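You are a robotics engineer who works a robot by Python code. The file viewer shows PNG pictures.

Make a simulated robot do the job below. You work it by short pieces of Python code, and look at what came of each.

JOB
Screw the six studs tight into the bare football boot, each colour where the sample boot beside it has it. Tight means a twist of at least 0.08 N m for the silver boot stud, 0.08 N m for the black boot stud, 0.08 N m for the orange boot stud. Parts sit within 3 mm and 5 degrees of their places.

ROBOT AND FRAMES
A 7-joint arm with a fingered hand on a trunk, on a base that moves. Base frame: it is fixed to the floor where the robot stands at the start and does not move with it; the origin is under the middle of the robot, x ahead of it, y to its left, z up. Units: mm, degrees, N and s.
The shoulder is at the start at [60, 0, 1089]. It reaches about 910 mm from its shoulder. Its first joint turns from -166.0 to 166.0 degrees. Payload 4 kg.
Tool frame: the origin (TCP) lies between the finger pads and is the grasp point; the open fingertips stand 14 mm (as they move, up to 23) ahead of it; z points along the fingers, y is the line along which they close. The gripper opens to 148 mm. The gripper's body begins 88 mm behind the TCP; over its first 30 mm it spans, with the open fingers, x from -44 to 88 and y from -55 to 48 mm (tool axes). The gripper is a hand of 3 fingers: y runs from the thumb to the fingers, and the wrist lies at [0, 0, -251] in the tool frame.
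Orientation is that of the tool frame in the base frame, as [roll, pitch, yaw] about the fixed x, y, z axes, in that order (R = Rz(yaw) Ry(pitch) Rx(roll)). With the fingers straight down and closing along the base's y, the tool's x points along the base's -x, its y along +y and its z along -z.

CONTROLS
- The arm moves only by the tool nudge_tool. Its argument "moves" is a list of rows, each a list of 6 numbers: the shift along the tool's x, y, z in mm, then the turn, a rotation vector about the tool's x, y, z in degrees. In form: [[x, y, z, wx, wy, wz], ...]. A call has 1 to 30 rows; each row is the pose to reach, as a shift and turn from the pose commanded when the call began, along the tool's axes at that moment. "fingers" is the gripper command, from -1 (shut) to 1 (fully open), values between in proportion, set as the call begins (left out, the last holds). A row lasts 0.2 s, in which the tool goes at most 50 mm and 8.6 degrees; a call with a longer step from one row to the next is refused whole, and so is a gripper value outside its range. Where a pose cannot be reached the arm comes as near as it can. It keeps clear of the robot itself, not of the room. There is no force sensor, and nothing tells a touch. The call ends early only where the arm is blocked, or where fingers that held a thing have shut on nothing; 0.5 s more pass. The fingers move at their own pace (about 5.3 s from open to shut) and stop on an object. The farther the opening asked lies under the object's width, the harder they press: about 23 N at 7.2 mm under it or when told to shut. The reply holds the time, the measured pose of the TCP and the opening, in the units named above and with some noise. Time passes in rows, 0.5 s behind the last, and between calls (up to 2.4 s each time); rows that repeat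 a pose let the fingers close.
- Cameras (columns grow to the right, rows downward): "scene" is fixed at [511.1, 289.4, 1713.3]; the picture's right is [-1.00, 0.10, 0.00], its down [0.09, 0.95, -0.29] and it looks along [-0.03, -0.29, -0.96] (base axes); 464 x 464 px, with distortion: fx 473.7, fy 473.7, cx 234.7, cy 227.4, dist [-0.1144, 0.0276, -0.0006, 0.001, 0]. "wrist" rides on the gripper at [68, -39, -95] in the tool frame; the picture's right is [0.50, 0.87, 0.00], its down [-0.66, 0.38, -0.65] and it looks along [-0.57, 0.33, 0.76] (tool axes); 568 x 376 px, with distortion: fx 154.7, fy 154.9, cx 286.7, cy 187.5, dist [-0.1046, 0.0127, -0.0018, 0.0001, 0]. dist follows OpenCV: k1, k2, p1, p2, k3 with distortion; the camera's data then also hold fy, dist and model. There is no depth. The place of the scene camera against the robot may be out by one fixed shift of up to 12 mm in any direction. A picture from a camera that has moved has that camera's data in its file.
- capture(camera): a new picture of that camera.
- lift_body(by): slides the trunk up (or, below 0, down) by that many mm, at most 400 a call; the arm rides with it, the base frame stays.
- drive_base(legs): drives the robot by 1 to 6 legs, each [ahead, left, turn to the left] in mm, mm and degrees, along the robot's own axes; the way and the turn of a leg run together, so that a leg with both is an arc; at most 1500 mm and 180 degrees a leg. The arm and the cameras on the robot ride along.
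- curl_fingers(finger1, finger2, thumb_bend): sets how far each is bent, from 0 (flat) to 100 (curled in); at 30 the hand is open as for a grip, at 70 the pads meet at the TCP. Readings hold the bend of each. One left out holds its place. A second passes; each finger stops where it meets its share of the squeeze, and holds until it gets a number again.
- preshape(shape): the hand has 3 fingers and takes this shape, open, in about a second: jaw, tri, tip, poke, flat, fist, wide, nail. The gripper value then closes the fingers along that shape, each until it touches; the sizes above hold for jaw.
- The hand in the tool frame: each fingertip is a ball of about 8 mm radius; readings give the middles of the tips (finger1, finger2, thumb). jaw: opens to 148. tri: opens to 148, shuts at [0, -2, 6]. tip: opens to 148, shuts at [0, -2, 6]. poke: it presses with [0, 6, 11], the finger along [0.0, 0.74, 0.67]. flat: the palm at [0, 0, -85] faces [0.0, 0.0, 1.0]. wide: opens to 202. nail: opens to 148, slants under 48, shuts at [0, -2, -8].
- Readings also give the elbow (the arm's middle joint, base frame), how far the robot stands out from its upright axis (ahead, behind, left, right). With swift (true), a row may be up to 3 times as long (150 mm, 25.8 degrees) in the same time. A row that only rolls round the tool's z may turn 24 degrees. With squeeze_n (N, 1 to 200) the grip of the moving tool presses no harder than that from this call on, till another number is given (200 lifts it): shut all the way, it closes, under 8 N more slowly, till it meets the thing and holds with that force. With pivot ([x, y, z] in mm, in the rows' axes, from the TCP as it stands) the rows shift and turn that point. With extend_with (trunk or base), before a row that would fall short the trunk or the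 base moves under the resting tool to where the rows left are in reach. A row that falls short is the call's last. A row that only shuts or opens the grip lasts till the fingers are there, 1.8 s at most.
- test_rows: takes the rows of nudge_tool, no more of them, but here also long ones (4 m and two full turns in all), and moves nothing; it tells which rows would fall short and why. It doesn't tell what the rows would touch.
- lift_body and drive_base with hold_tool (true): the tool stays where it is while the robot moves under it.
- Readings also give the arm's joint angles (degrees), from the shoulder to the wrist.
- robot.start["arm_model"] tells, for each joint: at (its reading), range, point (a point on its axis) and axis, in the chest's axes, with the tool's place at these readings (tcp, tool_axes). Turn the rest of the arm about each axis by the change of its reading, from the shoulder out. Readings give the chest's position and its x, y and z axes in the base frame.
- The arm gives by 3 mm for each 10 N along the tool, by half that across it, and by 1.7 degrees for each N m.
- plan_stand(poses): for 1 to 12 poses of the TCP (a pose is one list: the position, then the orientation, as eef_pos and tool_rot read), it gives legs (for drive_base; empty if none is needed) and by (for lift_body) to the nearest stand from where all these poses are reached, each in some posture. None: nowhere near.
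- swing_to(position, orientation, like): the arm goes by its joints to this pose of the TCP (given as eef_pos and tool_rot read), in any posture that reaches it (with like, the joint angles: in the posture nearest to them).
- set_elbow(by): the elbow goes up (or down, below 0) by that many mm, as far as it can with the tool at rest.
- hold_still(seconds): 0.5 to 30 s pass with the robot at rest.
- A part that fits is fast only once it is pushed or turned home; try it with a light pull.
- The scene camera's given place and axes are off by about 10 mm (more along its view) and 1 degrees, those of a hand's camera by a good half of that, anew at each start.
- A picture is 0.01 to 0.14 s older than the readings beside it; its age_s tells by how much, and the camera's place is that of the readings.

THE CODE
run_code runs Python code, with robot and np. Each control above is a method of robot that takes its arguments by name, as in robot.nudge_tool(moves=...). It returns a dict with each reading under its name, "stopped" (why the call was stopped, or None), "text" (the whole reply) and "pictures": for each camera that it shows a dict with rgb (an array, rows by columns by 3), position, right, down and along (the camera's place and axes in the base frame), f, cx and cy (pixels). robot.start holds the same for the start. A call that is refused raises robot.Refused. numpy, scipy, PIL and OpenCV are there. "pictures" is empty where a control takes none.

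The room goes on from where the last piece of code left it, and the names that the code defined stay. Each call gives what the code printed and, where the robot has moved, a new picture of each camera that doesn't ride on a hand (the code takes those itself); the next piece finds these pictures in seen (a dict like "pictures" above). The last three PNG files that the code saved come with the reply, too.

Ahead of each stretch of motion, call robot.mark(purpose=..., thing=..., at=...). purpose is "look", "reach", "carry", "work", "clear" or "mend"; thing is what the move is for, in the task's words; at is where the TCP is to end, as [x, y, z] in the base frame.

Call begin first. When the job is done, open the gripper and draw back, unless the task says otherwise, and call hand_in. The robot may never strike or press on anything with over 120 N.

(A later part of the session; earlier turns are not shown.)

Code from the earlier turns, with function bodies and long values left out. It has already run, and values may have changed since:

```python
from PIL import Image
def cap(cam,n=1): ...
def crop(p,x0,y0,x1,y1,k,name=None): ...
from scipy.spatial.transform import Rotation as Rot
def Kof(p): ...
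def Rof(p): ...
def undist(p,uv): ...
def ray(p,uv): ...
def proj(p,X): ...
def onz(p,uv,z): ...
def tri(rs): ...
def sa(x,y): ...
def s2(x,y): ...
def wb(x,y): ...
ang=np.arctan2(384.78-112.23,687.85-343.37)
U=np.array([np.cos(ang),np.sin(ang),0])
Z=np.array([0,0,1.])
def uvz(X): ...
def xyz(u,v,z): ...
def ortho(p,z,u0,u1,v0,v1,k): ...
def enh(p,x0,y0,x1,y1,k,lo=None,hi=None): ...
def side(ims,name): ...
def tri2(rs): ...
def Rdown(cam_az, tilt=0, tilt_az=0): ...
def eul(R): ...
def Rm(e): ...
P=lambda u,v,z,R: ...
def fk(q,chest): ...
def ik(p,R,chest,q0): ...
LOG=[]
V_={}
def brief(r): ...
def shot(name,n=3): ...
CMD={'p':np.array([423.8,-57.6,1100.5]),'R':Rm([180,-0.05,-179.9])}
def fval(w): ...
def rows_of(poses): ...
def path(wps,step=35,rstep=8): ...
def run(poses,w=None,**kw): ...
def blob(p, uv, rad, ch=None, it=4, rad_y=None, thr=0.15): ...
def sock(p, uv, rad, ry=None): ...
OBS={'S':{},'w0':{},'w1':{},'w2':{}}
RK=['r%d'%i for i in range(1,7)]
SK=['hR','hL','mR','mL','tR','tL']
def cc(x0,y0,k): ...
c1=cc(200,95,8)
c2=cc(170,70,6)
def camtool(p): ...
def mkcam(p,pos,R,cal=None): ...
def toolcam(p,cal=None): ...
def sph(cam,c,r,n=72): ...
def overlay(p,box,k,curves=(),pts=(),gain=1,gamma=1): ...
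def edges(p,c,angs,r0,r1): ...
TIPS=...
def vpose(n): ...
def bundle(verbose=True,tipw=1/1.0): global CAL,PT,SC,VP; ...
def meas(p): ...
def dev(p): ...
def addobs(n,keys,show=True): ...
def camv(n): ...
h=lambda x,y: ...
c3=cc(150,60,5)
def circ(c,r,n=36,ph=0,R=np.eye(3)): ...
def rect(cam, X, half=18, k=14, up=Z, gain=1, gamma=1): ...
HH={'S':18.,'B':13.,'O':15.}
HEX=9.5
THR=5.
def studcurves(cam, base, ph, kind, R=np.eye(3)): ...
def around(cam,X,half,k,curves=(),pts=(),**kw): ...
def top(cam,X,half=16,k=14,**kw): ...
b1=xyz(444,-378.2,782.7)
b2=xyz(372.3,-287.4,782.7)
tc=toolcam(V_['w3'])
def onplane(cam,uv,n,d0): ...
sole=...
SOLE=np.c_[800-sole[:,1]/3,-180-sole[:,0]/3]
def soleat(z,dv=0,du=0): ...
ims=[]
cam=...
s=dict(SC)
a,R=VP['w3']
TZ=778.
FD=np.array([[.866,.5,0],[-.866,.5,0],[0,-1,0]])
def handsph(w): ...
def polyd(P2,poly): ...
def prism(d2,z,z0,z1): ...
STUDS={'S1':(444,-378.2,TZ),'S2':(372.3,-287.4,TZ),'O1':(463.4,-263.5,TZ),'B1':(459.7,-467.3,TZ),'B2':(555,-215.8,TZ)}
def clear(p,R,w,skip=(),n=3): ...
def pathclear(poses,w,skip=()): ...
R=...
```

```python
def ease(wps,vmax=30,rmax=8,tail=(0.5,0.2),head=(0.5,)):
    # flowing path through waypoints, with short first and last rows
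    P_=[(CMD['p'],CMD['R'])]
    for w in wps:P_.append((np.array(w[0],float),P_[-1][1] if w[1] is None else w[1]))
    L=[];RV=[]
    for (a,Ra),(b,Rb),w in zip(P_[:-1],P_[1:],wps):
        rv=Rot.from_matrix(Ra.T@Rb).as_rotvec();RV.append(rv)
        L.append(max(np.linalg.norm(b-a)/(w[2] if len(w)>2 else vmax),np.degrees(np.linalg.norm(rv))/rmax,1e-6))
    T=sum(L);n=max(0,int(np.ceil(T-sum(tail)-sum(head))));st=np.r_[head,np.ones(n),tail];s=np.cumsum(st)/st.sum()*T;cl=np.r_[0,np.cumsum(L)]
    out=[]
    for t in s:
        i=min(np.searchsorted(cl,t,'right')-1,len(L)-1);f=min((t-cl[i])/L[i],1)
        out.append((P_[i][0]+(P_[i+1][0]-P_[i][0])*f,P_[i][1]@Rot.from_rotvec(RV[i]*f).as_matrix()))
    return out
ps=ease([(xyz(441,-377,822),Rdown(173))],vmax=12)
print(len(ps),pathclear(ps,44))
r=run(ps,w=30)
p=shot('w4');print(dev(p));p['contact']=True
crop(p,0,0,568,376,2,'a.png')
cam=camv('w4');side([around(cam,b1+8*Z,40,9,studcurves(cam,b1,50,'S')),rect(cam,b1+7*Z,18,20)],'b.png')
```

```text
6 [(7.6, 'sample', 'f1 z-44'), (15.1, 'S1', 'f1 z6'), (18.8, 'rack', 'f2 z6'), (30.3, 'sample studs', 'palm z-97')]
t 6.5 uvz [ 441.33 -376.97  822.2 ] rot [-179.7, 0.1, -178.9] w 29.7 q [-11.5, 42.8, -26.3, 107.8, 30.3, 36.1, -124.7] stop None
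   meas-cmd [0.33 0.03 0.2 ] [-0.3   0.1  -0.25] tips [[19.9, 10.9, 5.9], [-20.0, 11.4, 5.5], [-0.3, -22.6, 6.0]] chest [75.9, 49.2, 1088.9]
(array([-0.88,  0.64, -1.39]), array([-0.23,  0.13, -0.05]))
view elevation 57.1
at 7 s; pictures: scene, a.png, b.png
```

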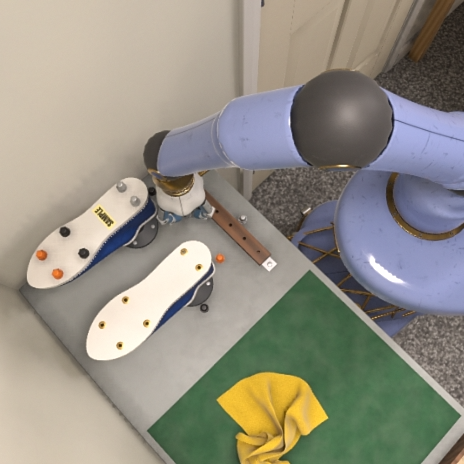

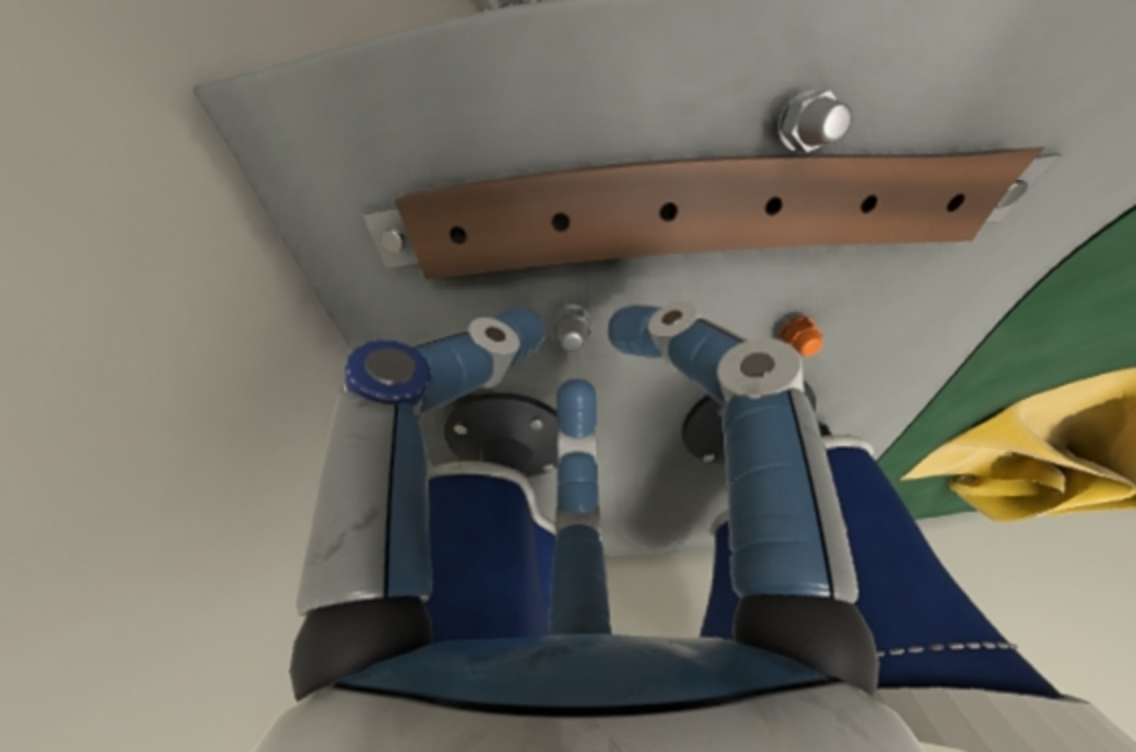

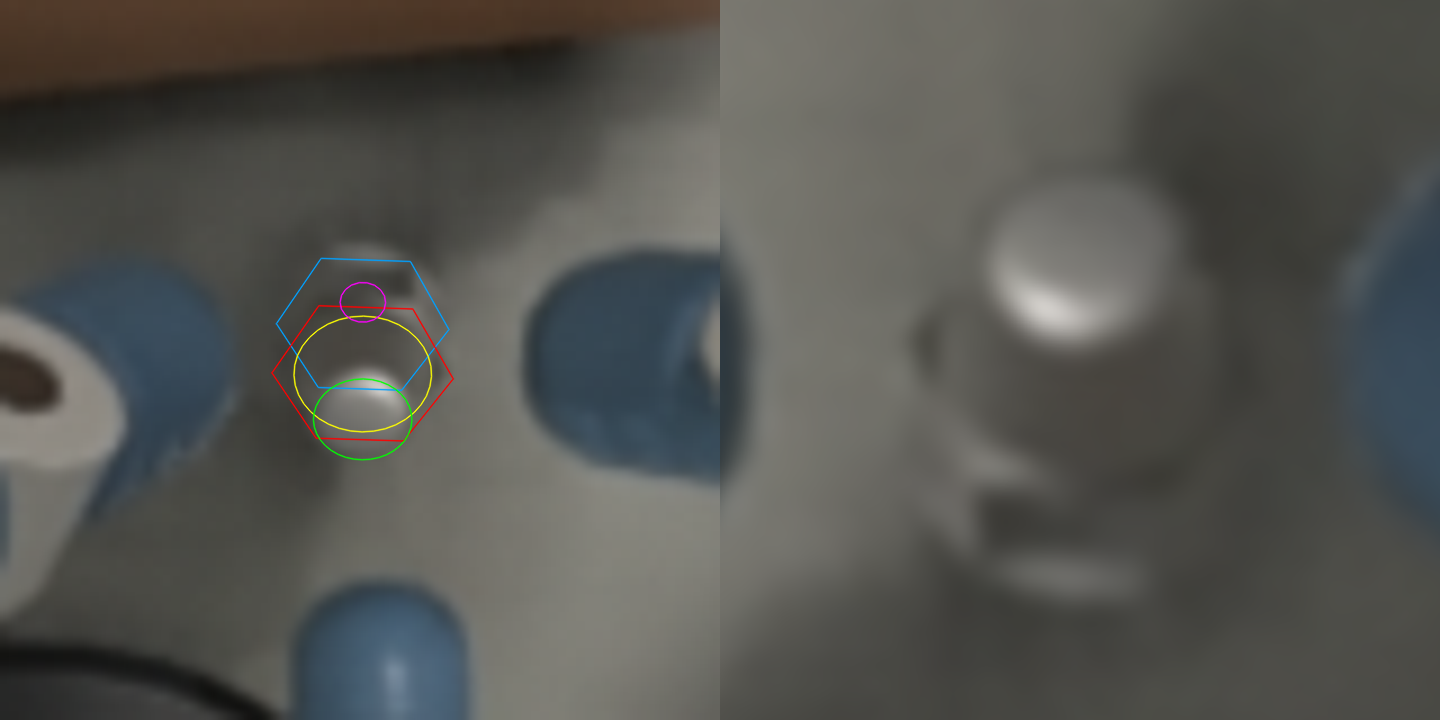

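```python
def fkr(r):
    a,R,_=fk(r['joint angles'],np.zeros(3));A=Rot.from_matrix(np.array(r['chest axes']).T).as_matrix()
    return A@a+r['chest position'],Rot.from_matrix(A@R).as_matrix()
def vpose(n):
    r=V_[n]['r'];a,Ra=meas(V_[n]);b,Rb=fkr(r)
    return (a+np.array(r['eef_pos'])+2*b)/4,Rot.from_matrix([Ra,Rb,Rb,Rm(r['tool_rot'])]).mean().as_matrix()
for r in LOG[1:]:
    a,R=fkr(r);print('fk-cmd',uvz(a-r['cmd'][0]),uvz(Rot.from_matrix(R@r['cmd'][1].T).as_rotvec(degrees=True)))
addobs('w4',RK)
c4=proj(cam,b1+8*Z)[0].round()-40
OBS['w4']['S1']=cc(*c4,9)(362,408);OBS['w4']['S2']=np.array(h(838,121))
OBS['S']['O1']=np.array(sa(718,790));OBS['w3']['O1']=c3(1011,661);OBS['w4']['O1']=np.array(h(811,344))
OBS['S']['corner']=np.array(s2(876,12));OBS['w1']['corner']=c1(136,234);OBS['w2']['corner']=np.array(h(401,92));OBS['w4']['corner']=np.array(h(194,87))
TIPS+= [('w4',0,edges(V_['w4'],cc(*c4,9)(637,360),list(range(100,255,10)),9,16)),('w4',1,edges(V_['w4'],cc(*c4,9)(380,668),range(0,185,12),7,13.5)),('w4',2,edges(V_['w4'],cc(*c4,9)(125,368),range(-50,110,10),9,16))]
bundle()
cam=camv('w4')
side([rect(cam,PT['S2']-12*Z,18,18),rect(cam,PT['O1']-9*Z,18,18)],'a.png')
side([top(cam,PT['S2']-9*Z),top(cam,PT['O1']-6*Z),top(cam,PT['S1']-9*Z)],'b.png')
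```

```text
fk-cmd [-0.3  -0.42  0.4 ] [ 0.04  0.31 -0.18]
fk-cmd [ 2.12  0.01 -2.2 ] [-0.18  0.03 -0.  ]
fk-cmd [-0.38  0.38 -0.2 ] [-0.37 -0.04 -0.16]
r1 [ 0.08 -1.5 ]
r2 [ 0.27 -1.01]
r3 [ 0.36 -0.51]
r4 [0.12 0.01]
r5 [-0.11  0.59]
r6 [-0.47  0.93]
S rms px 0.13 max S2 0.34 
w0 rms px 0.06 max r6 0.16 [-0.34  0.02  0.35  0.04 -0.   -0.  ]
w1 rms px 0.14 max S1 0.46 [ 0.21  0.13  0.13  0.06 -0.09 -0.  ]
w2 rms px 0.14 max S1 0.44 [ 0.01  0.41 -0.25  0.07 -0.03 -0.04]
w3 rms px 0.13 max S2 0.39 [-0.03 -0.82  0.06 -0.05  0.03 -0.1 ]
w4 rms px 0.12 max S2 0.33 [-0.13  0.08 -0.   -0.01 -0.02  0.35]
tip w0 0 0.53 0.95
tip w0 1 -0.32 0.41
tip w0 2 0.27 0.24
tip w2 0 0.59 0.5
tip w2 1 0.24 0.45
tip w2 2 -0.17 0.38
tip w4 0 -0.63 0.38
tip w4 1 -0.04 0.29
tip w4 2 -0.14 0.53
cal [-3.31  0.26  4.33 -0.75 -0.14  0.45 -4.11  3.88 -0.3   0.38 -1.09 -1.9   0.7  -3.98 -0.09]
sd  [0.36 0.31 0.53 0.12 0.11 0.13 3.71 3.85 3.18 0.24 0.23 0.18 0.13 0.77 0.82]
r1 [ 395.69 -416.43  791.02] [0.51 0.43 0.78]
r2 [ 396.76 -376.57  791.02] [0.44 0.42 0.78]
r3 [ 397.8  -336.72  791.01] [0.41 0.45 0.78]
r4 [ 398.87 -296.74  791.  ] [0.41 0.52 0.78]
r5 [ 399.87 -256.68  791.02] [0.45 0.6  0.77]
hR [ 515.45 -288.94  929.9 ] [0.68 0.79 0.82]
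hL [ 516.6  -250.99  929.92] [0.68 0.85 0.82]
mR [ 641.69 -300.23  929.9 ] [1.   1.02 0.83]
mL [ 643.17 -246.2   929.91] [1.01 1.08 0.83]
tR [ 697.5  -297.45  929.9 ] [1.15 1.15 0.83]
tL [ 699.17 -251.4   929.91] [1.15 1.19 0.83]
S1 [ 443.54 -378.36  800.5 ] [0.78 0.65 1.44]
S2 [ 371.7  -287.23  801.44] [0.55 0.74 1.19]
O1 [ 463.04 -262.79  796.52] [0.6  1.06 1.13]
corner [ 329.73 -502.76  776.44] [0.78 0.99 1.39]
r6 [ 400.9  -216.55  791.04] [0.51 0.72 0.78]
view elevation 56.7
view elevation 41.2
at 7 s; pictures: a.png, b.png
```

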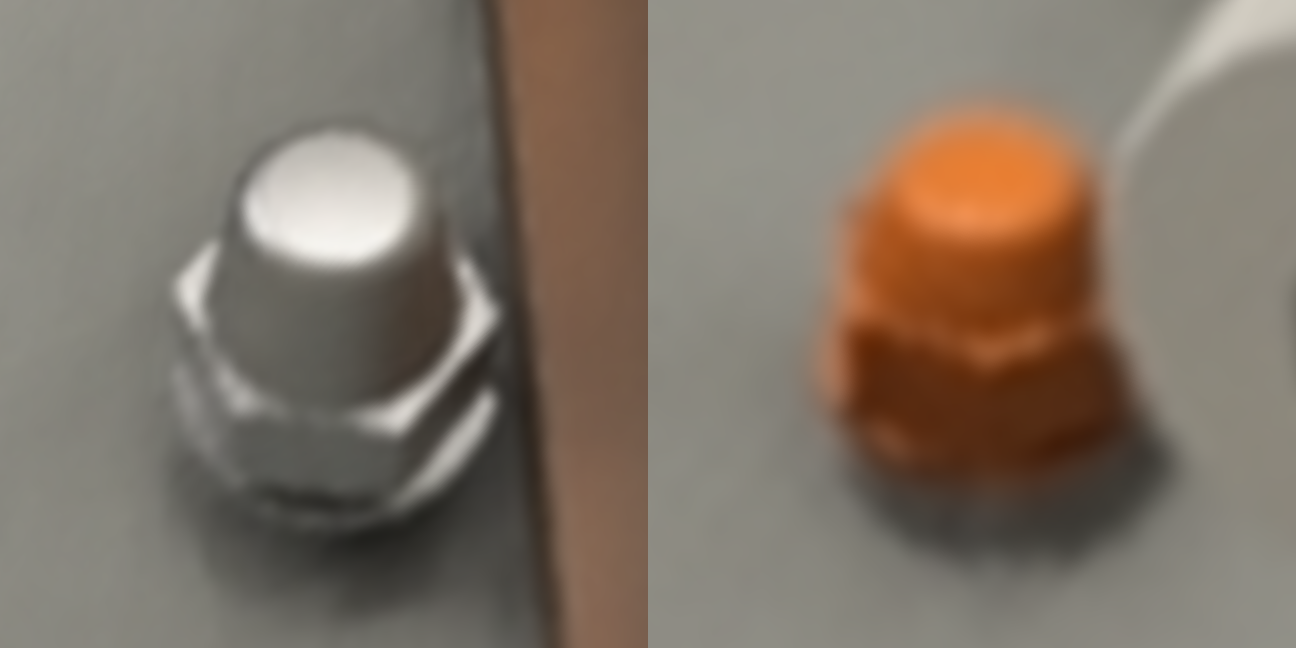

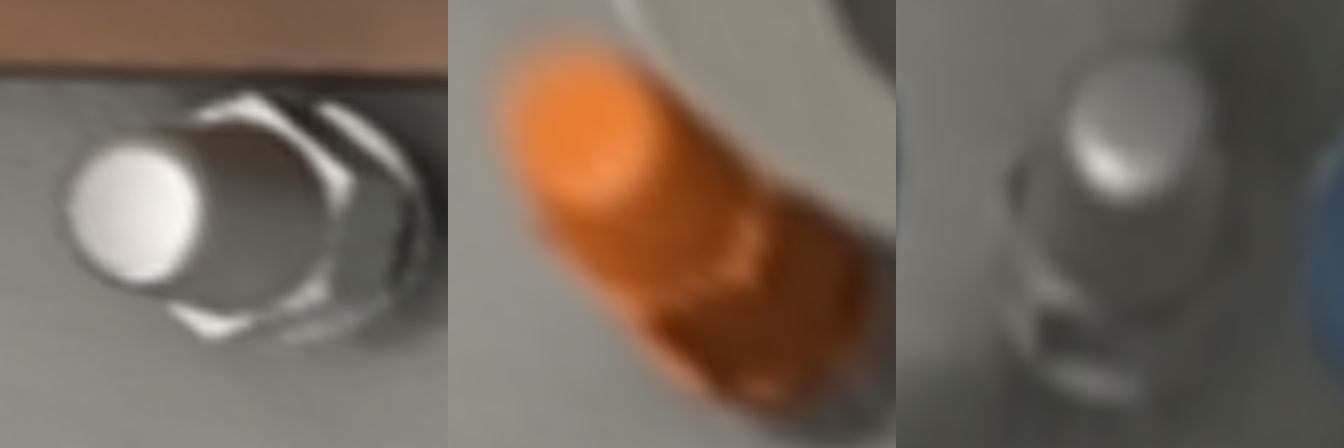

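```python
TZ=777.;HH={'S':18.5,'B':12.,'O':14.};HEX=8.6;THR=5.6;BZ=782.6
def studcurves(cam,base,ph,kind,R=np.eye(3),raw=False):
    a=R[:,2];p_=(0 if raw else np.degrees(ang))+ph+30
    cs=[circ(base,8.7,36,0,R),circ(base+a*HEX,8.75,6,p_,R),circ(base+a*HEX,7,36,0,R),circ(base+a*(HH[kind]-.3),4.6,36,0,R),circ(base-a*THR,2.5,18,0,R)]
    return [(proj(cam,c),col) for c,col in zip(cs,[(0,160,255),(255,0,0),(255,255,0),(0,255,0),(255,0,255)])]
def run(poses,w=None,**kw):
    if w is not None: kw['fingers']=fval(w)
    r=robot.nudge_tool(moves=rows_of(poses),**kw)
    CMD['p'],CMD['R']=poses[-1][0].copy(),poses[-1][1].copy()
    r['cmd']=(CMD['p'].copy(),CMD['R'].copy());r.pop('pictures',None)
    brief(r);a,R=fkr(r)
    print('   meas-cmd',uvz(np.array(r['eef_pos'])-CMD['p']),'fk-cmd',uvz(a-CMD['p']),uvz(Rot.from_matrix(R@CMD['R'].T).as_rotvec(degrees=True)),'tips',r['fingertips'],'chest',r['chest position'])
    if r['stopped']: print(r['text'])
    return r
b1=xyz(443.5,-378.3,BZ)
ps=ease([(xyz(443.5,-378.3,810),Rdown(171)),(xyz(443.5,-378.3,795.8),None)],vmax=9)
print(len(ps),pathclear(ps,30))
r=run(ps,w=26)
p=shot('w5');print(dev(p));addobs('w5',RK[:5])
crop(p,0,0,568,376,2,'a.png')
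cam=camv('w5');side([around(cam,b1+8*Z,36,10,studcurves(cam,b1,50,'S'),gain=1.6),rect(cam,b1+7*Z,18,20,gain=1.6)],'b.png')
```

```text
5 [(4.3, 'table', 'f0 z6'), (4.6, 'sample', 'f1 z-44'), (5.3, 'S1', 'f1 z6'), (8.7, 'rack', 'f2 z1')]
t 7.7 uvz [ 443.76 -379.54  794.9 ] rot [-179.6, 0.2, 179.4] w 25.0 q [-10.9, 46.8, -25.5, 106.5, 33.4, 34.2, -125.1] stop None
   meas-cmd [ 0.26 -1.24 -0.9 ] fk-cmd [-0.58 -0.11 -0.27] [-0.23  0.14  0.08] tips [[18.2, 9.4, 6.4], [-18.0, 9.8, 6.2], [0.3, -20.4, 5.9]] chest [76.0, 49.0, 1089.4]
(array([-0.04, -0.87, -0.71]), array([-0.12,  0.07,  0.04]))
r1 [-0.37 -0.8 ]
r2 [-0.76 -0.74]
r3 [-1.33 -0.96]
r4 [-1.37 -1.16]
r5 [-1.29 -1.15]
view elevation 52.3
at 8 s; pictures: scene, a.png, b.png
```

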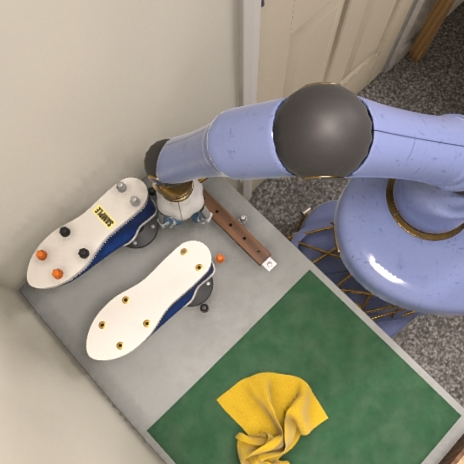

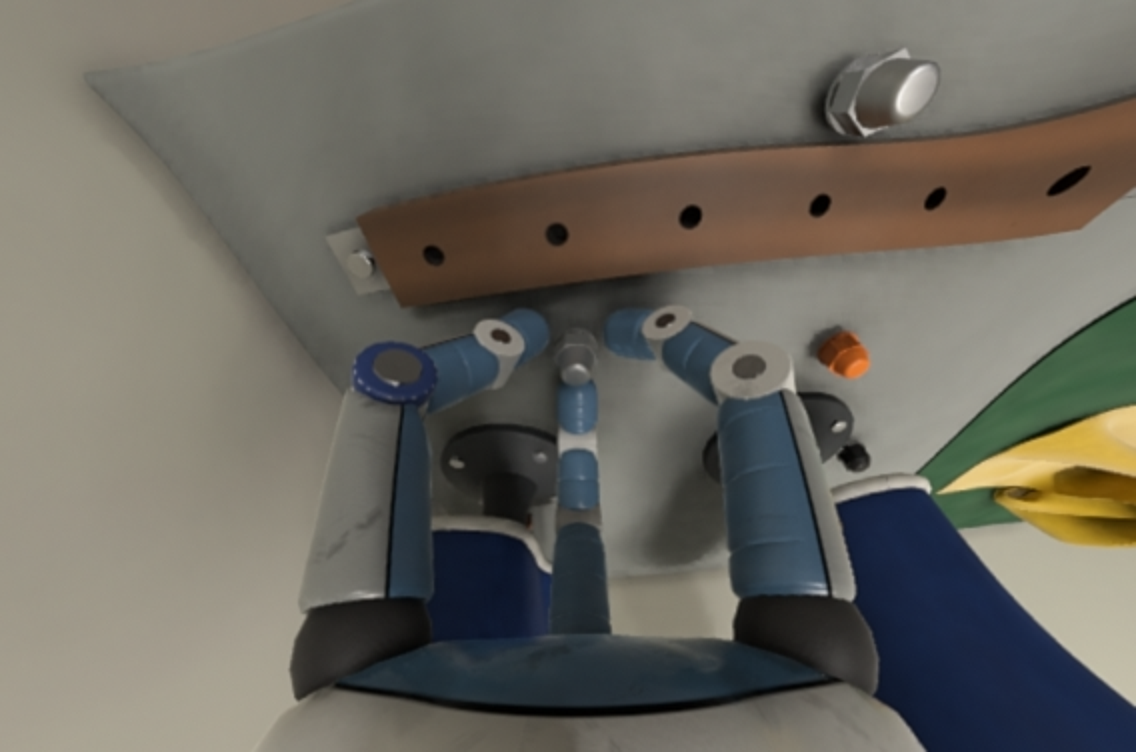

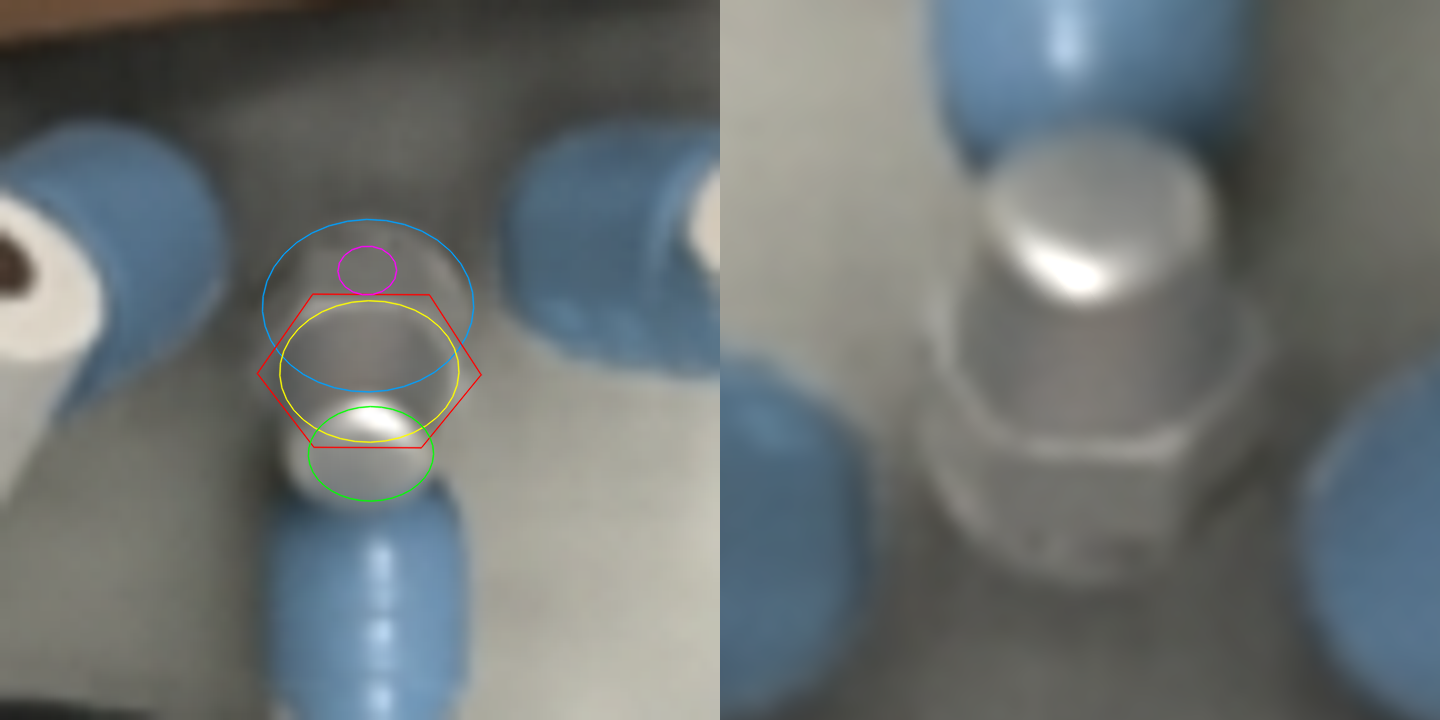

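```python
def hold(n=1): return [(CMD['p'].copy(),CMD['R'].copy())]*n
crop(V_['w5'],240,235,290,285,14,'c.png')
print('O2?',uvz(onz(camv('w5'),h(529,520),785)))
r=run(hold(1),w=0,squeeze_n=6)
p=shot('w6');print(dev(p))
def inhand(p,kind,base=(0,0,13),ph=0,tilt=(0,0),half=36,k=10,gain=1.3,extra=()):
    tc=toolcam(p);R=Rot.from_rotvec([tilt[0],tilt[1],0],degrees=True).as_matrix()@np.diag([1.,-1,-1])
    cs=studcurves(tc,np.array(base,float),30+ph,kind,R,raw=True)+[(proj(tc,sph(tc,np.array(t),8.5)),(255,255,255)) for t in p['r']['fingertips']]+list(extra)
    return [around(tc,np.array([0,0,8.]),half,k,cs,gain=gain),around(tc,np.array([0,0,8.]),half,k,gain=gain)]
side(inhand(p,'S'),'a.png');side(inhand(V_['w5'],'S'),'b.png')
```

```text
O2? [ 598.78 -440.69  785.  ]
t 8.9 uvz [ 444.01 -379.22  794.7 ] rot [-179.6, 0.2, 179.4] w 15.6 q [-10.9, 46.8, -25.5, 106.5, 33.5, 34.1, -125.1] stop None
   meas-cmd [ 0.51 -0.92 -1.1 ] fk-cmd [-0.18 -0.41 -0.26] [-0.31  0.07  0.  ] tips [[11.4, 7.3, 6.4], [-12.1, 6.7, 6.2], [0.3, -15.8, 4.9]] chest [76.0, 49.1, 1089.4]
(array([ 0.26, -0.69, -0.99]), array([-0.14,  0.05,  0.06]))
at 9 s; pictures: scene, c.png, a.png, b.png
```

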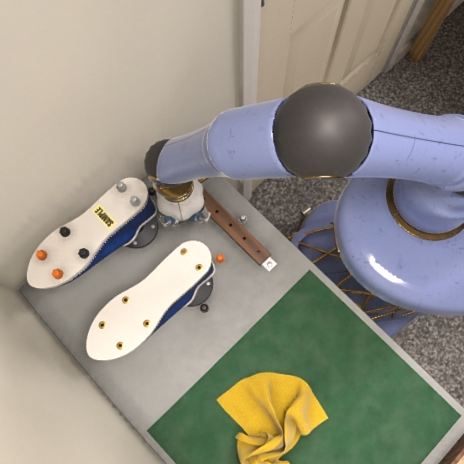

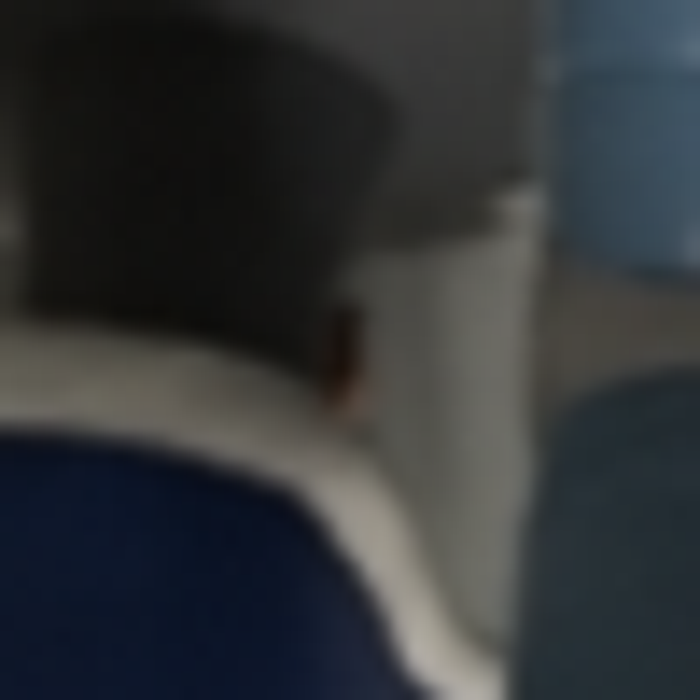

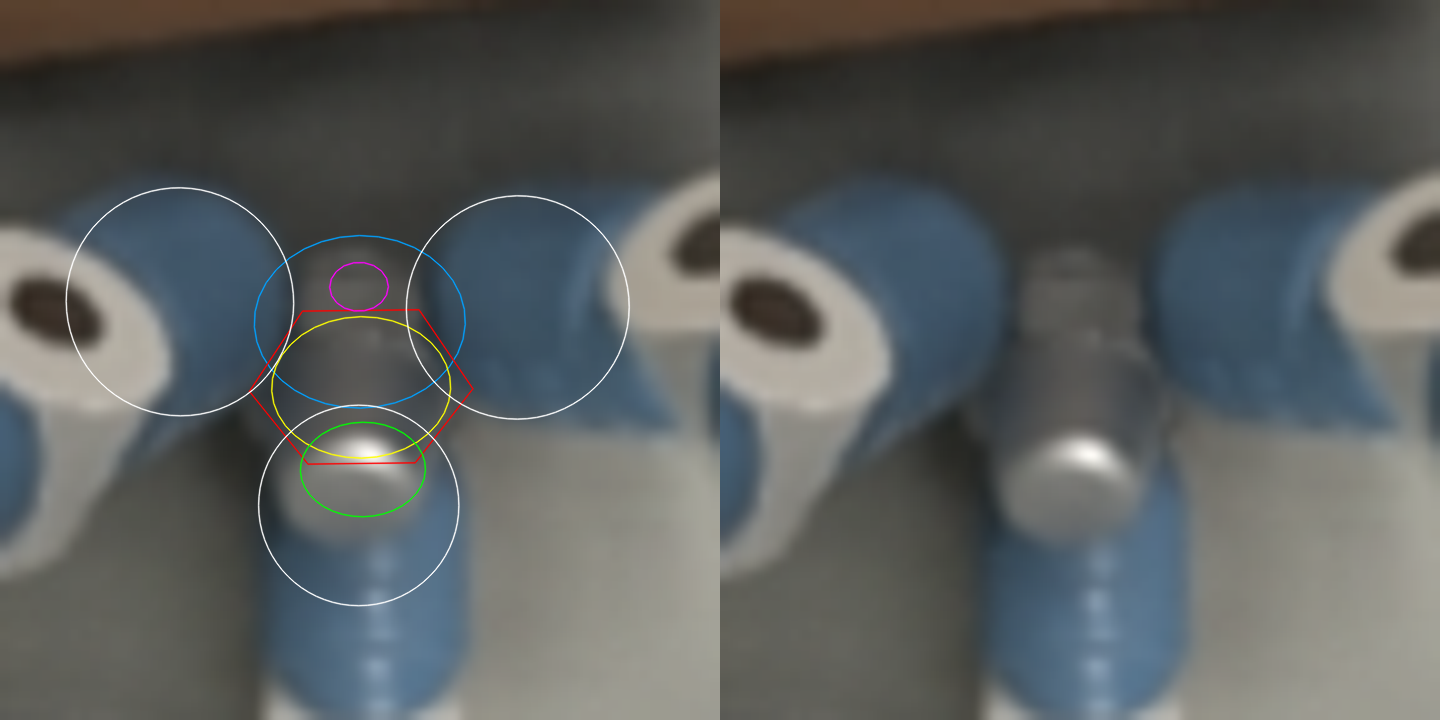

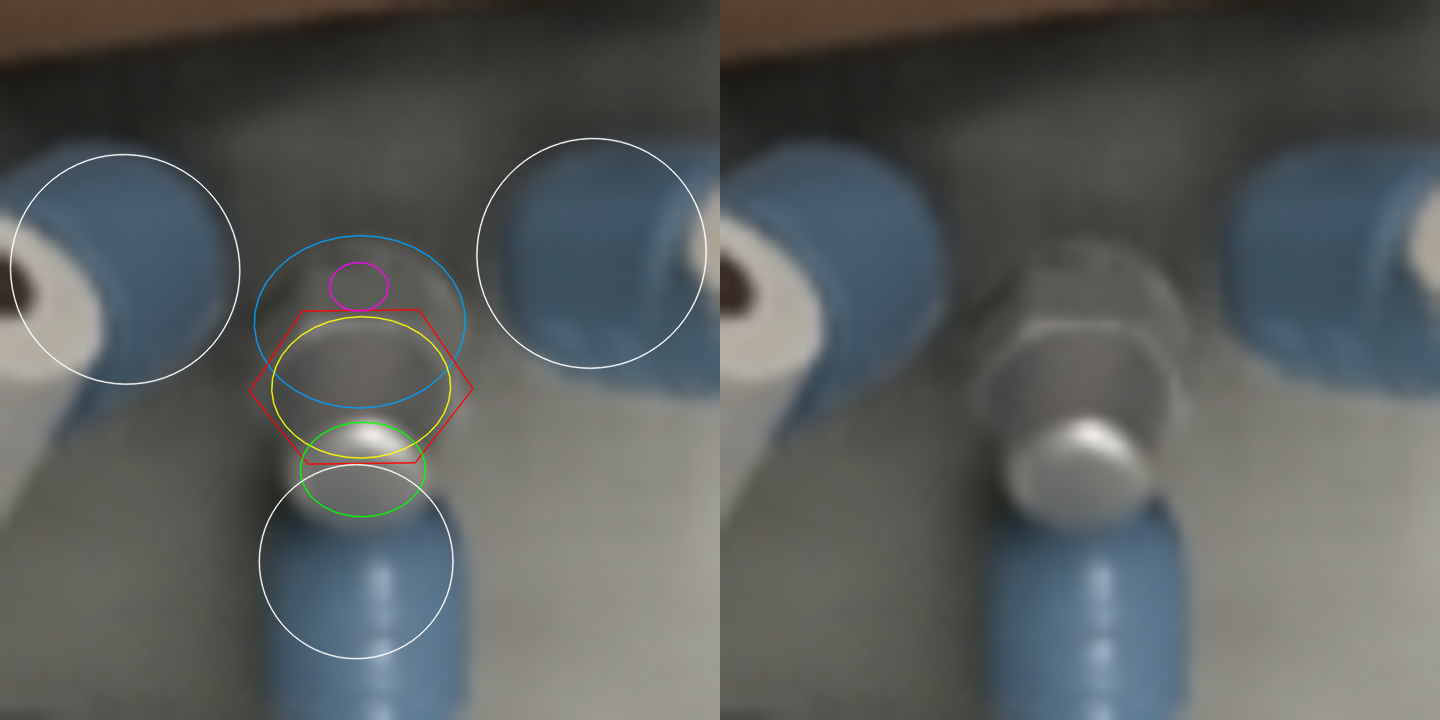

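```python
del STUDS['S1'];STUDS['O2']=(597,-449,TZ)
for n in list(OBS):
    if n!='S':
        for k in list(OBS[n]):
            if np.linalg.norm(OBS[n][k]-[286.7,187.5])>178: print('drop',n,k);del OBS[n][k]
robot.mark(purpose='carry',thing='silver boot stud',at=list(PT['hR']+17*Z))
ps=ease([(xyz(443,-378,812),None,10),(xyz(432,-362,880),Rdown(183)),(xyz(445,-345,950),Rdown(196)),(xyz(475,-320,975),Rdown(205)),(xyz(510,-293,970),Rdown(212),20)],vmax=30)
print(len(ps),pathclear(ps,16))
r=run(ps,w=0,squeeze_n=10);print(r['text'])
p=shot('w7');print(dev(p))
crop(p,0,0,568,376,2,'a.png');side(inhand(p,'S',gain=1),'b.png')
```

```text
drop w4 r6
drop w4 S2
drop w4 corner
drop w5 r5
12 [(5.3, 'sample', 'f1 z-44'), (5.9, 'table', 'f0 z6'), (11.5, 'rack', 'f2 z-3'), (25.5, 'bare', 'f0 z6')]
t 11.4 uvz [ 505.41 -296.46  971.1 ] rot [-179.9, 0.1, -140.5] w 0.1 q [-24.9, 24.6, -26.1, 104.0, 13.1, 54.2, -136.1] stop stopped in row 11: the held thing left the tool; the commanded pose is now the measured one
   meas-cmd [-4.59 -3.46  1.1 ] fk-cmd [-4.34 -2.7   1.59] [-0.07 -0.16 -0.98] tips [[7.6, 4.5, 7.1], [-7.3, 4.3, 6.6], [0.2, -8.9, 6.1]] chest [75.9, 49.2, 1089.2]
time_s: 11.4
eef_pos: [580.3, 81.1, 971.1]
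tool_rot: [-179.9, 0.1, -140.5]
grip_width: 0.1
shape: jaw
bend: [70.0, 70.0, 70.0]
fingertips: [[7.6, 4.5, 7.1], [-7.3, 4.3, 6.6], [0.2, -8.9, 6.1]]
joint angles: [-24.9, 24.6, -26.1, 104.0, 13.1, 54.2, -136.1]
elbow: [299.6, 107.3, 1380.9]
joints allow a turn about the tool's z of: [350.0, -40.0]
trunk travel left (down, up): [-525.0, 65.0]
robot x, y, heading: [76.1, 51.0, 0.1]
stands out: [555.0, 334.0, 325.0, 286.0]
chest position: [75.9, 49.2, 1089.2]
chest axes: [[1.0, 0.0017, 0.0], [-0.0017, 1.0, -0.0002], [0.0, 0.0002, 1.0]]
stopped in row 11: the held thing left the tool; the commanded pose is now the measured one
time_s: 11.4
eef_pos: [580.3, 81.1, 971.1]
tool_rot: [-179.9, 0.1, -140.5]
grip_width: 0.1
shape: jaw
bend: [70.0, 70.0, 70.0]
fingertips: [[7.6, 4.5, 7.1], [-7.3, 4.3, 6.6], [0.2, -8.9, 6.1]]
joint angles: [-24.9, 24.6, -26.1, 104.0, 13.1, 54.2, -136.1]
elbow: [299.6, 107.3, 1380.9]
joints allow a turn about the tool's z of: [350.0, -40.0]
trunk travel left (down, up): [-525.0, 65.0]
robot x, y, heading: [76.1, 51.0, 0.1]
stands out: [555.0, 334.0, 325.0, 286.0]
chest position: [75.9, 49.2, 1089.2]
chest axes: [[1.0, 0.0017, 0.0], [-0.0017, 1.0, -0.0002], [0.0, 0.0002, 1.0]]
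stopped in row 11: the held thing left the tool; the commanded pose is now the measured one
(array([-3.15, -1.89,  0.56]), array([ 0.01, -0.  , -0.97]))
at 11 s; pictures: scene, a.png, b.png
```

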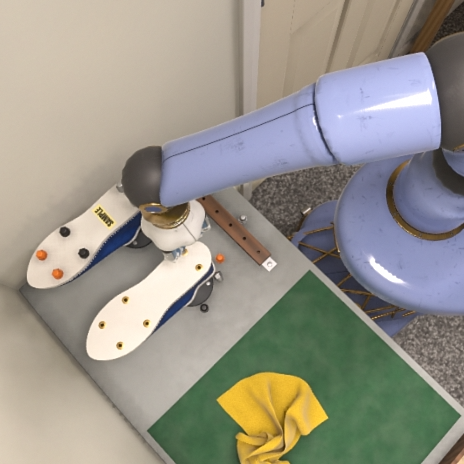

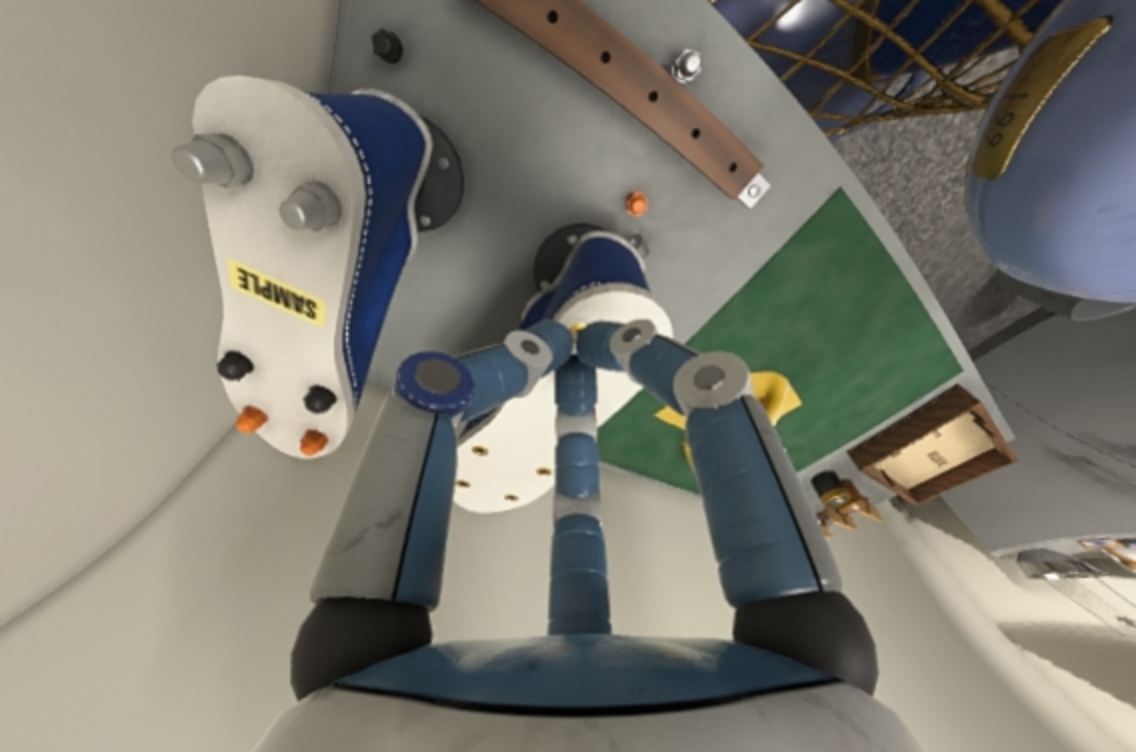

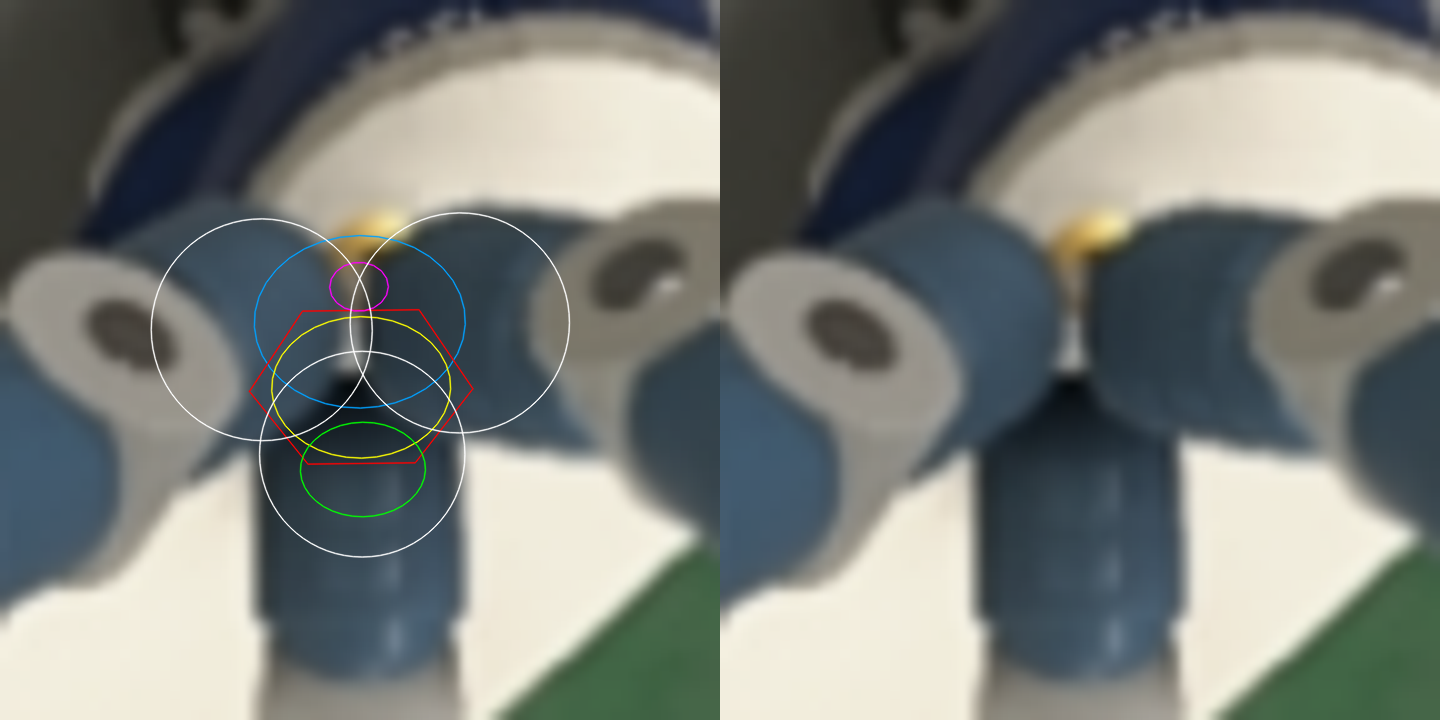

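```python
p=shot('w7');print(dev(p))
addobs('w7',['mR','mL','tR','tL','r4','r5','r6']);bundle()
CMD['p'],CMD['R']=VP['w7']
def scene(n=4):
    s=dict(SC);s['rgb']=cap('scene',n)['rgb'];return s
s=scene()
side([crop(s,190,245,250,320,12),crop(p,295,90,345,140,16)],'a.png')
cam=camv('w7');X=onz(cam,h(312,207),938);X2=onz(cam,h(215,160),938)
side([rect(cam,X,18,20),rect(cam,X2,18,20)],'b.png')
```

```text
(array([-3.15, -1.89,  0.56]), array([ 0.01, -0.  , -0.97]))
mR [2.06 0.4 ]
mL [3.2  0.11]
tR [0.36 0.15]
tL [ 1.53 -0.12]
r4 [0.75 1.83]
r5 [0.71 1.46]
r6 [0.77 1.04]
S rms px 0.14 max S1 0.4 
w0 rms px 0.08 max tR 0.16 [-0.51  0.03  0.6   0.04 -0.03  0.04]
w1 rms px 0.16 max S1 0.5 [ 0.16  0.25  0.13  0.08 -0.1   0.08]
w2 rms px 0.13 max S1 0.44 [-0.21  0.69 -0.35  0.08 -0.05  0.04]
w3 rms px 0.12 max S1 0.3 [-0.09 -0.79 -0.07 -0.05  0.03 -0.06]
w4 rms px 0.12 max S1 0.33 [-0.15  0.06 -0.36 -0.02 -0.04  0.34]
w5 rms px 0.05 max r4 0.08 [ 0.02  0.47  0.25  0.01  0.03 -0.07]
w7 rms px 0.44 max mL 1.31 [ 0.4  -1.26  0.27 -0.11  0.01 -0.06]
tip w0 0 0.61 0.99
tip w0 1 -0.27 0.51
tip w0 2 0.03 0.18
tip w2 0 0.59 0.44
tip w2 1 0.29 0.51
tip w2 2 -0.17 0.39
tip w4 0 -0.63 0.4
tip w4 1 0.0 0.34
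tip w4 2 -0.12 0.53
cal [-3.22  0.29  3.84 -0.59 -0.1   0.32 -9.02  4.13 -1.88  0.34 -1.32 -1.69  0.67 -4.56 -0.23]
sd  [0.34 0.3  0.51 0.11 0.1  0.12 3.68 3.89 2.9  0.24 0.23 0.16 0.13 0.69 0.78]
r1 [ 395.63 -416.74  790.45] [0.46 0.36 0.7 ]
r2 [ 396.63 -376.67  790.44] [0.39 0.35 0.71]
r3 [ 397.52 -336.71  790.43] [0.36 0.38 0.7 ]
r4 [ 398.47 -296.57  790.4 ] [0.36 0.44 0.7 ]
r5 [ 399.33 -256.46  790.45] [0.4  0.51 0.7 ]
hR [ 514.74 -288.17  929.79] [0.63 0.74 0.78]
hL [ 515.72 -250.23  929.79] [0.62 0.81 0.78]
mR [ 640.75 -298.75  929.8 ] [0.84 0.94 0.79]
mL [ 641.6  -244.53  929.78] [0.9  1.02 0.79]
tR [ 696.69 -296.51  929.76] [1.01 1.08 0.79]
tL [ 697.84 -250.01  929.71] [0.95 1.13 0.79]
S1 [ 443.45 -378.31  800.17] [0.76 0.62 1.43]
S2 [ 371.31 -287.23  800.22] [0.55 0.73 1.29]
O1 [ 462.51 -262.63  796.14] [0.54 1.01 1.09]
corner [ 330.07 -503.6   776.13] [1.28 1.37 3.59]
r6 [ 400.02 -216.32  790.47] [0.46 0.58 0.7 ]
view elevation 50.1
view elevation 42.8
at 11 s; pictures: a.png, b.png
```

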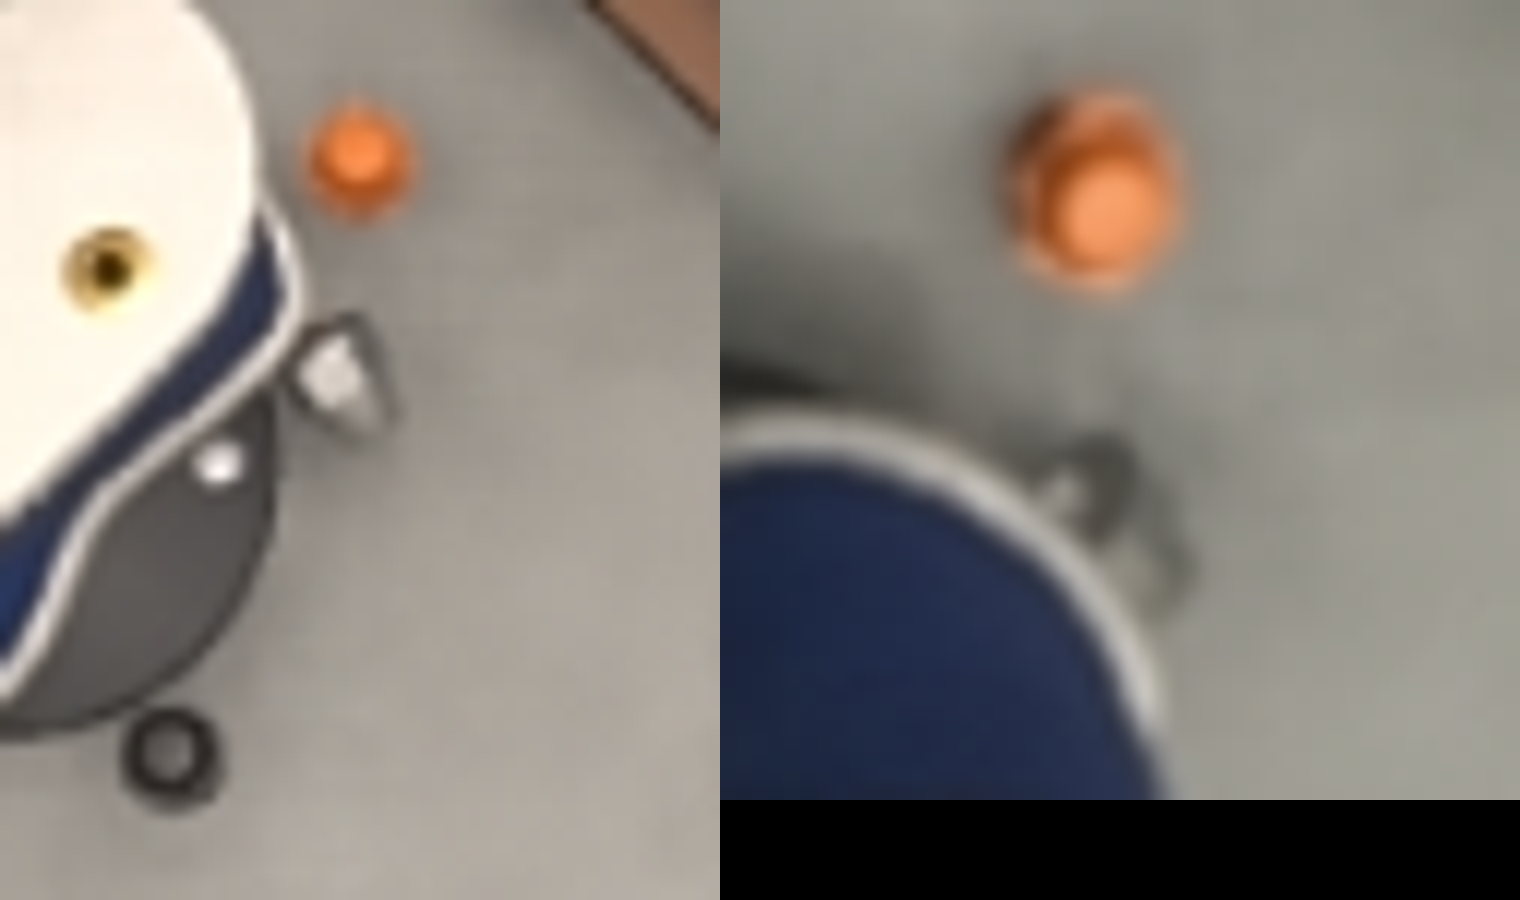

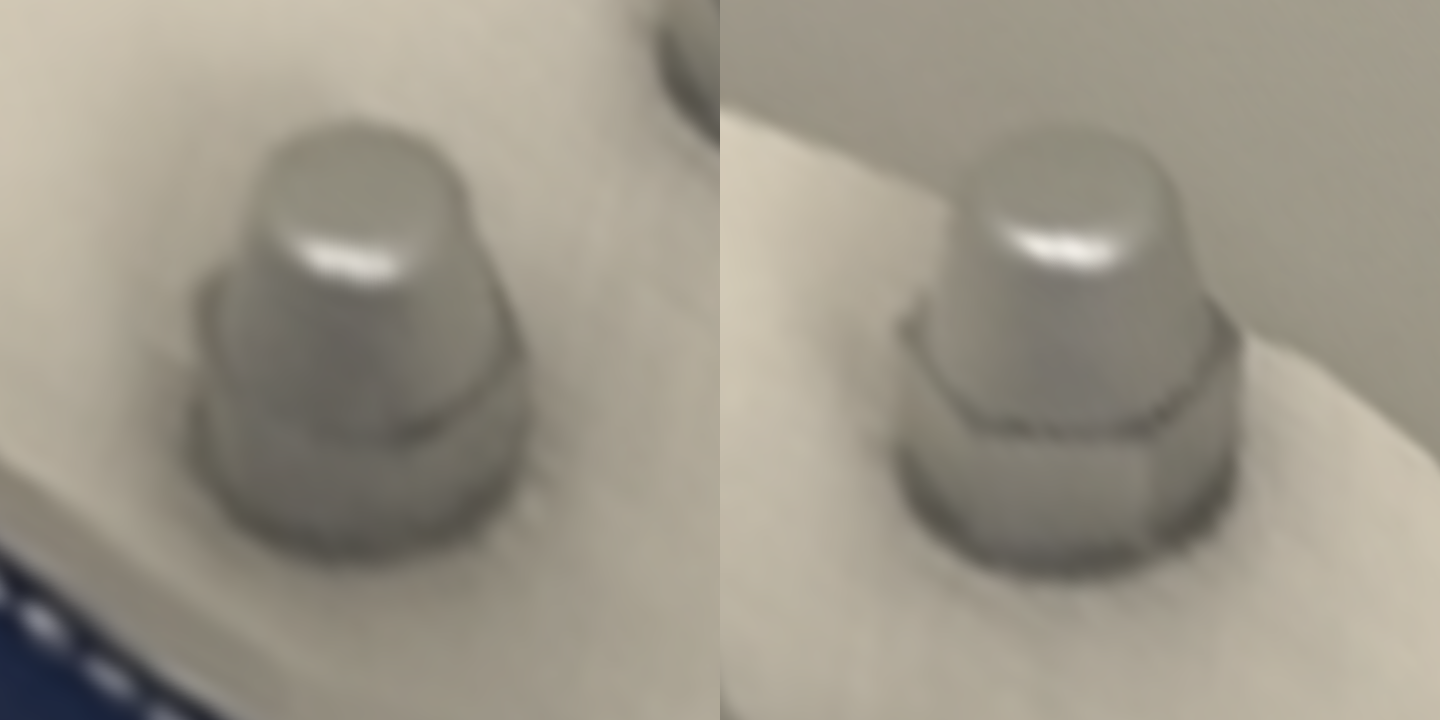

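```python
for k in('mL','tL','tR'):del OBS['w7'][k]
XS1=onz(SC,cc(190,245,12)(335,378),785);print('S1 lies',uvz(XS1),uvz(onz(SC,cc(190,245,12)(372,425),784)))
STUDS['S1']=(*uvz(XS1)[:2],TZ-5)
Rg=Rdown(113);PIN=np.array([0,8.7,6.])
tg=xyz(371.3,-287.2,788)-Rg@PIN
print(uvz(tg),clear(tg,Rg,26))
robot.mark(purpose='reach',thing='silver boot stud',at=list(tg))
ps=ease([(xyz(440,-292,968),Rdown(185)),(xyz(380,-288,925),Rdown(150)),(tg+xyz(-2,0,60),Rdown(120)),(tg+xyz(-1,0,28),Rg,14)],vmax=30)
print(len(ps),pathclear(ps,26))
r=run(ps,w=27,squeeze_n=7)
p=shot('w8');print(dev(p));crop(p,0,0,568,376,2,'a.png')
```

```text
S1 lies [ 491. -241.  785.] [ 492.22 -231.23  784.  ]
[ 362.66 -286.14  794.  ] [(-0.6, 'rack', 'f0 z1'), (0.9, 'S2', 'f1 z6'), (2.5, 'table', 'f0 z6')]
16 [(8.8, 'S2', 'f0 z6'), (18.6, 'rack', 'f0 z6'), (24.8, 'bare', 'f1 z6'), (30.5, 'table', 'f0 z6')]
t 14.9 uvz [ 363.34 -286.33  821.6 ] rot [179.9, 0.0, 121.4] w 27.2 q [-19.8, 32.5, -31.9, 133.4, 43.7, 24.4, -80.2] stop None
   meas-cmd [ 1.68 -0.19 -0.4 ] fk-cmd [-0.52  0.61 -0.08] [ 0.04 -0.08  0.03] tips [[17.7, 11.0, 6.4], [-17.9, 10.8, 6.6], [0.1, -21.2, 6.0]] chest [76.0, 49.0, 1088.9]
(array([-0.02, -0.36, -0.5 ]), array([ 0.15, -0.06,  0.07]))
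at 15 s; pictures: scene, a.png
```

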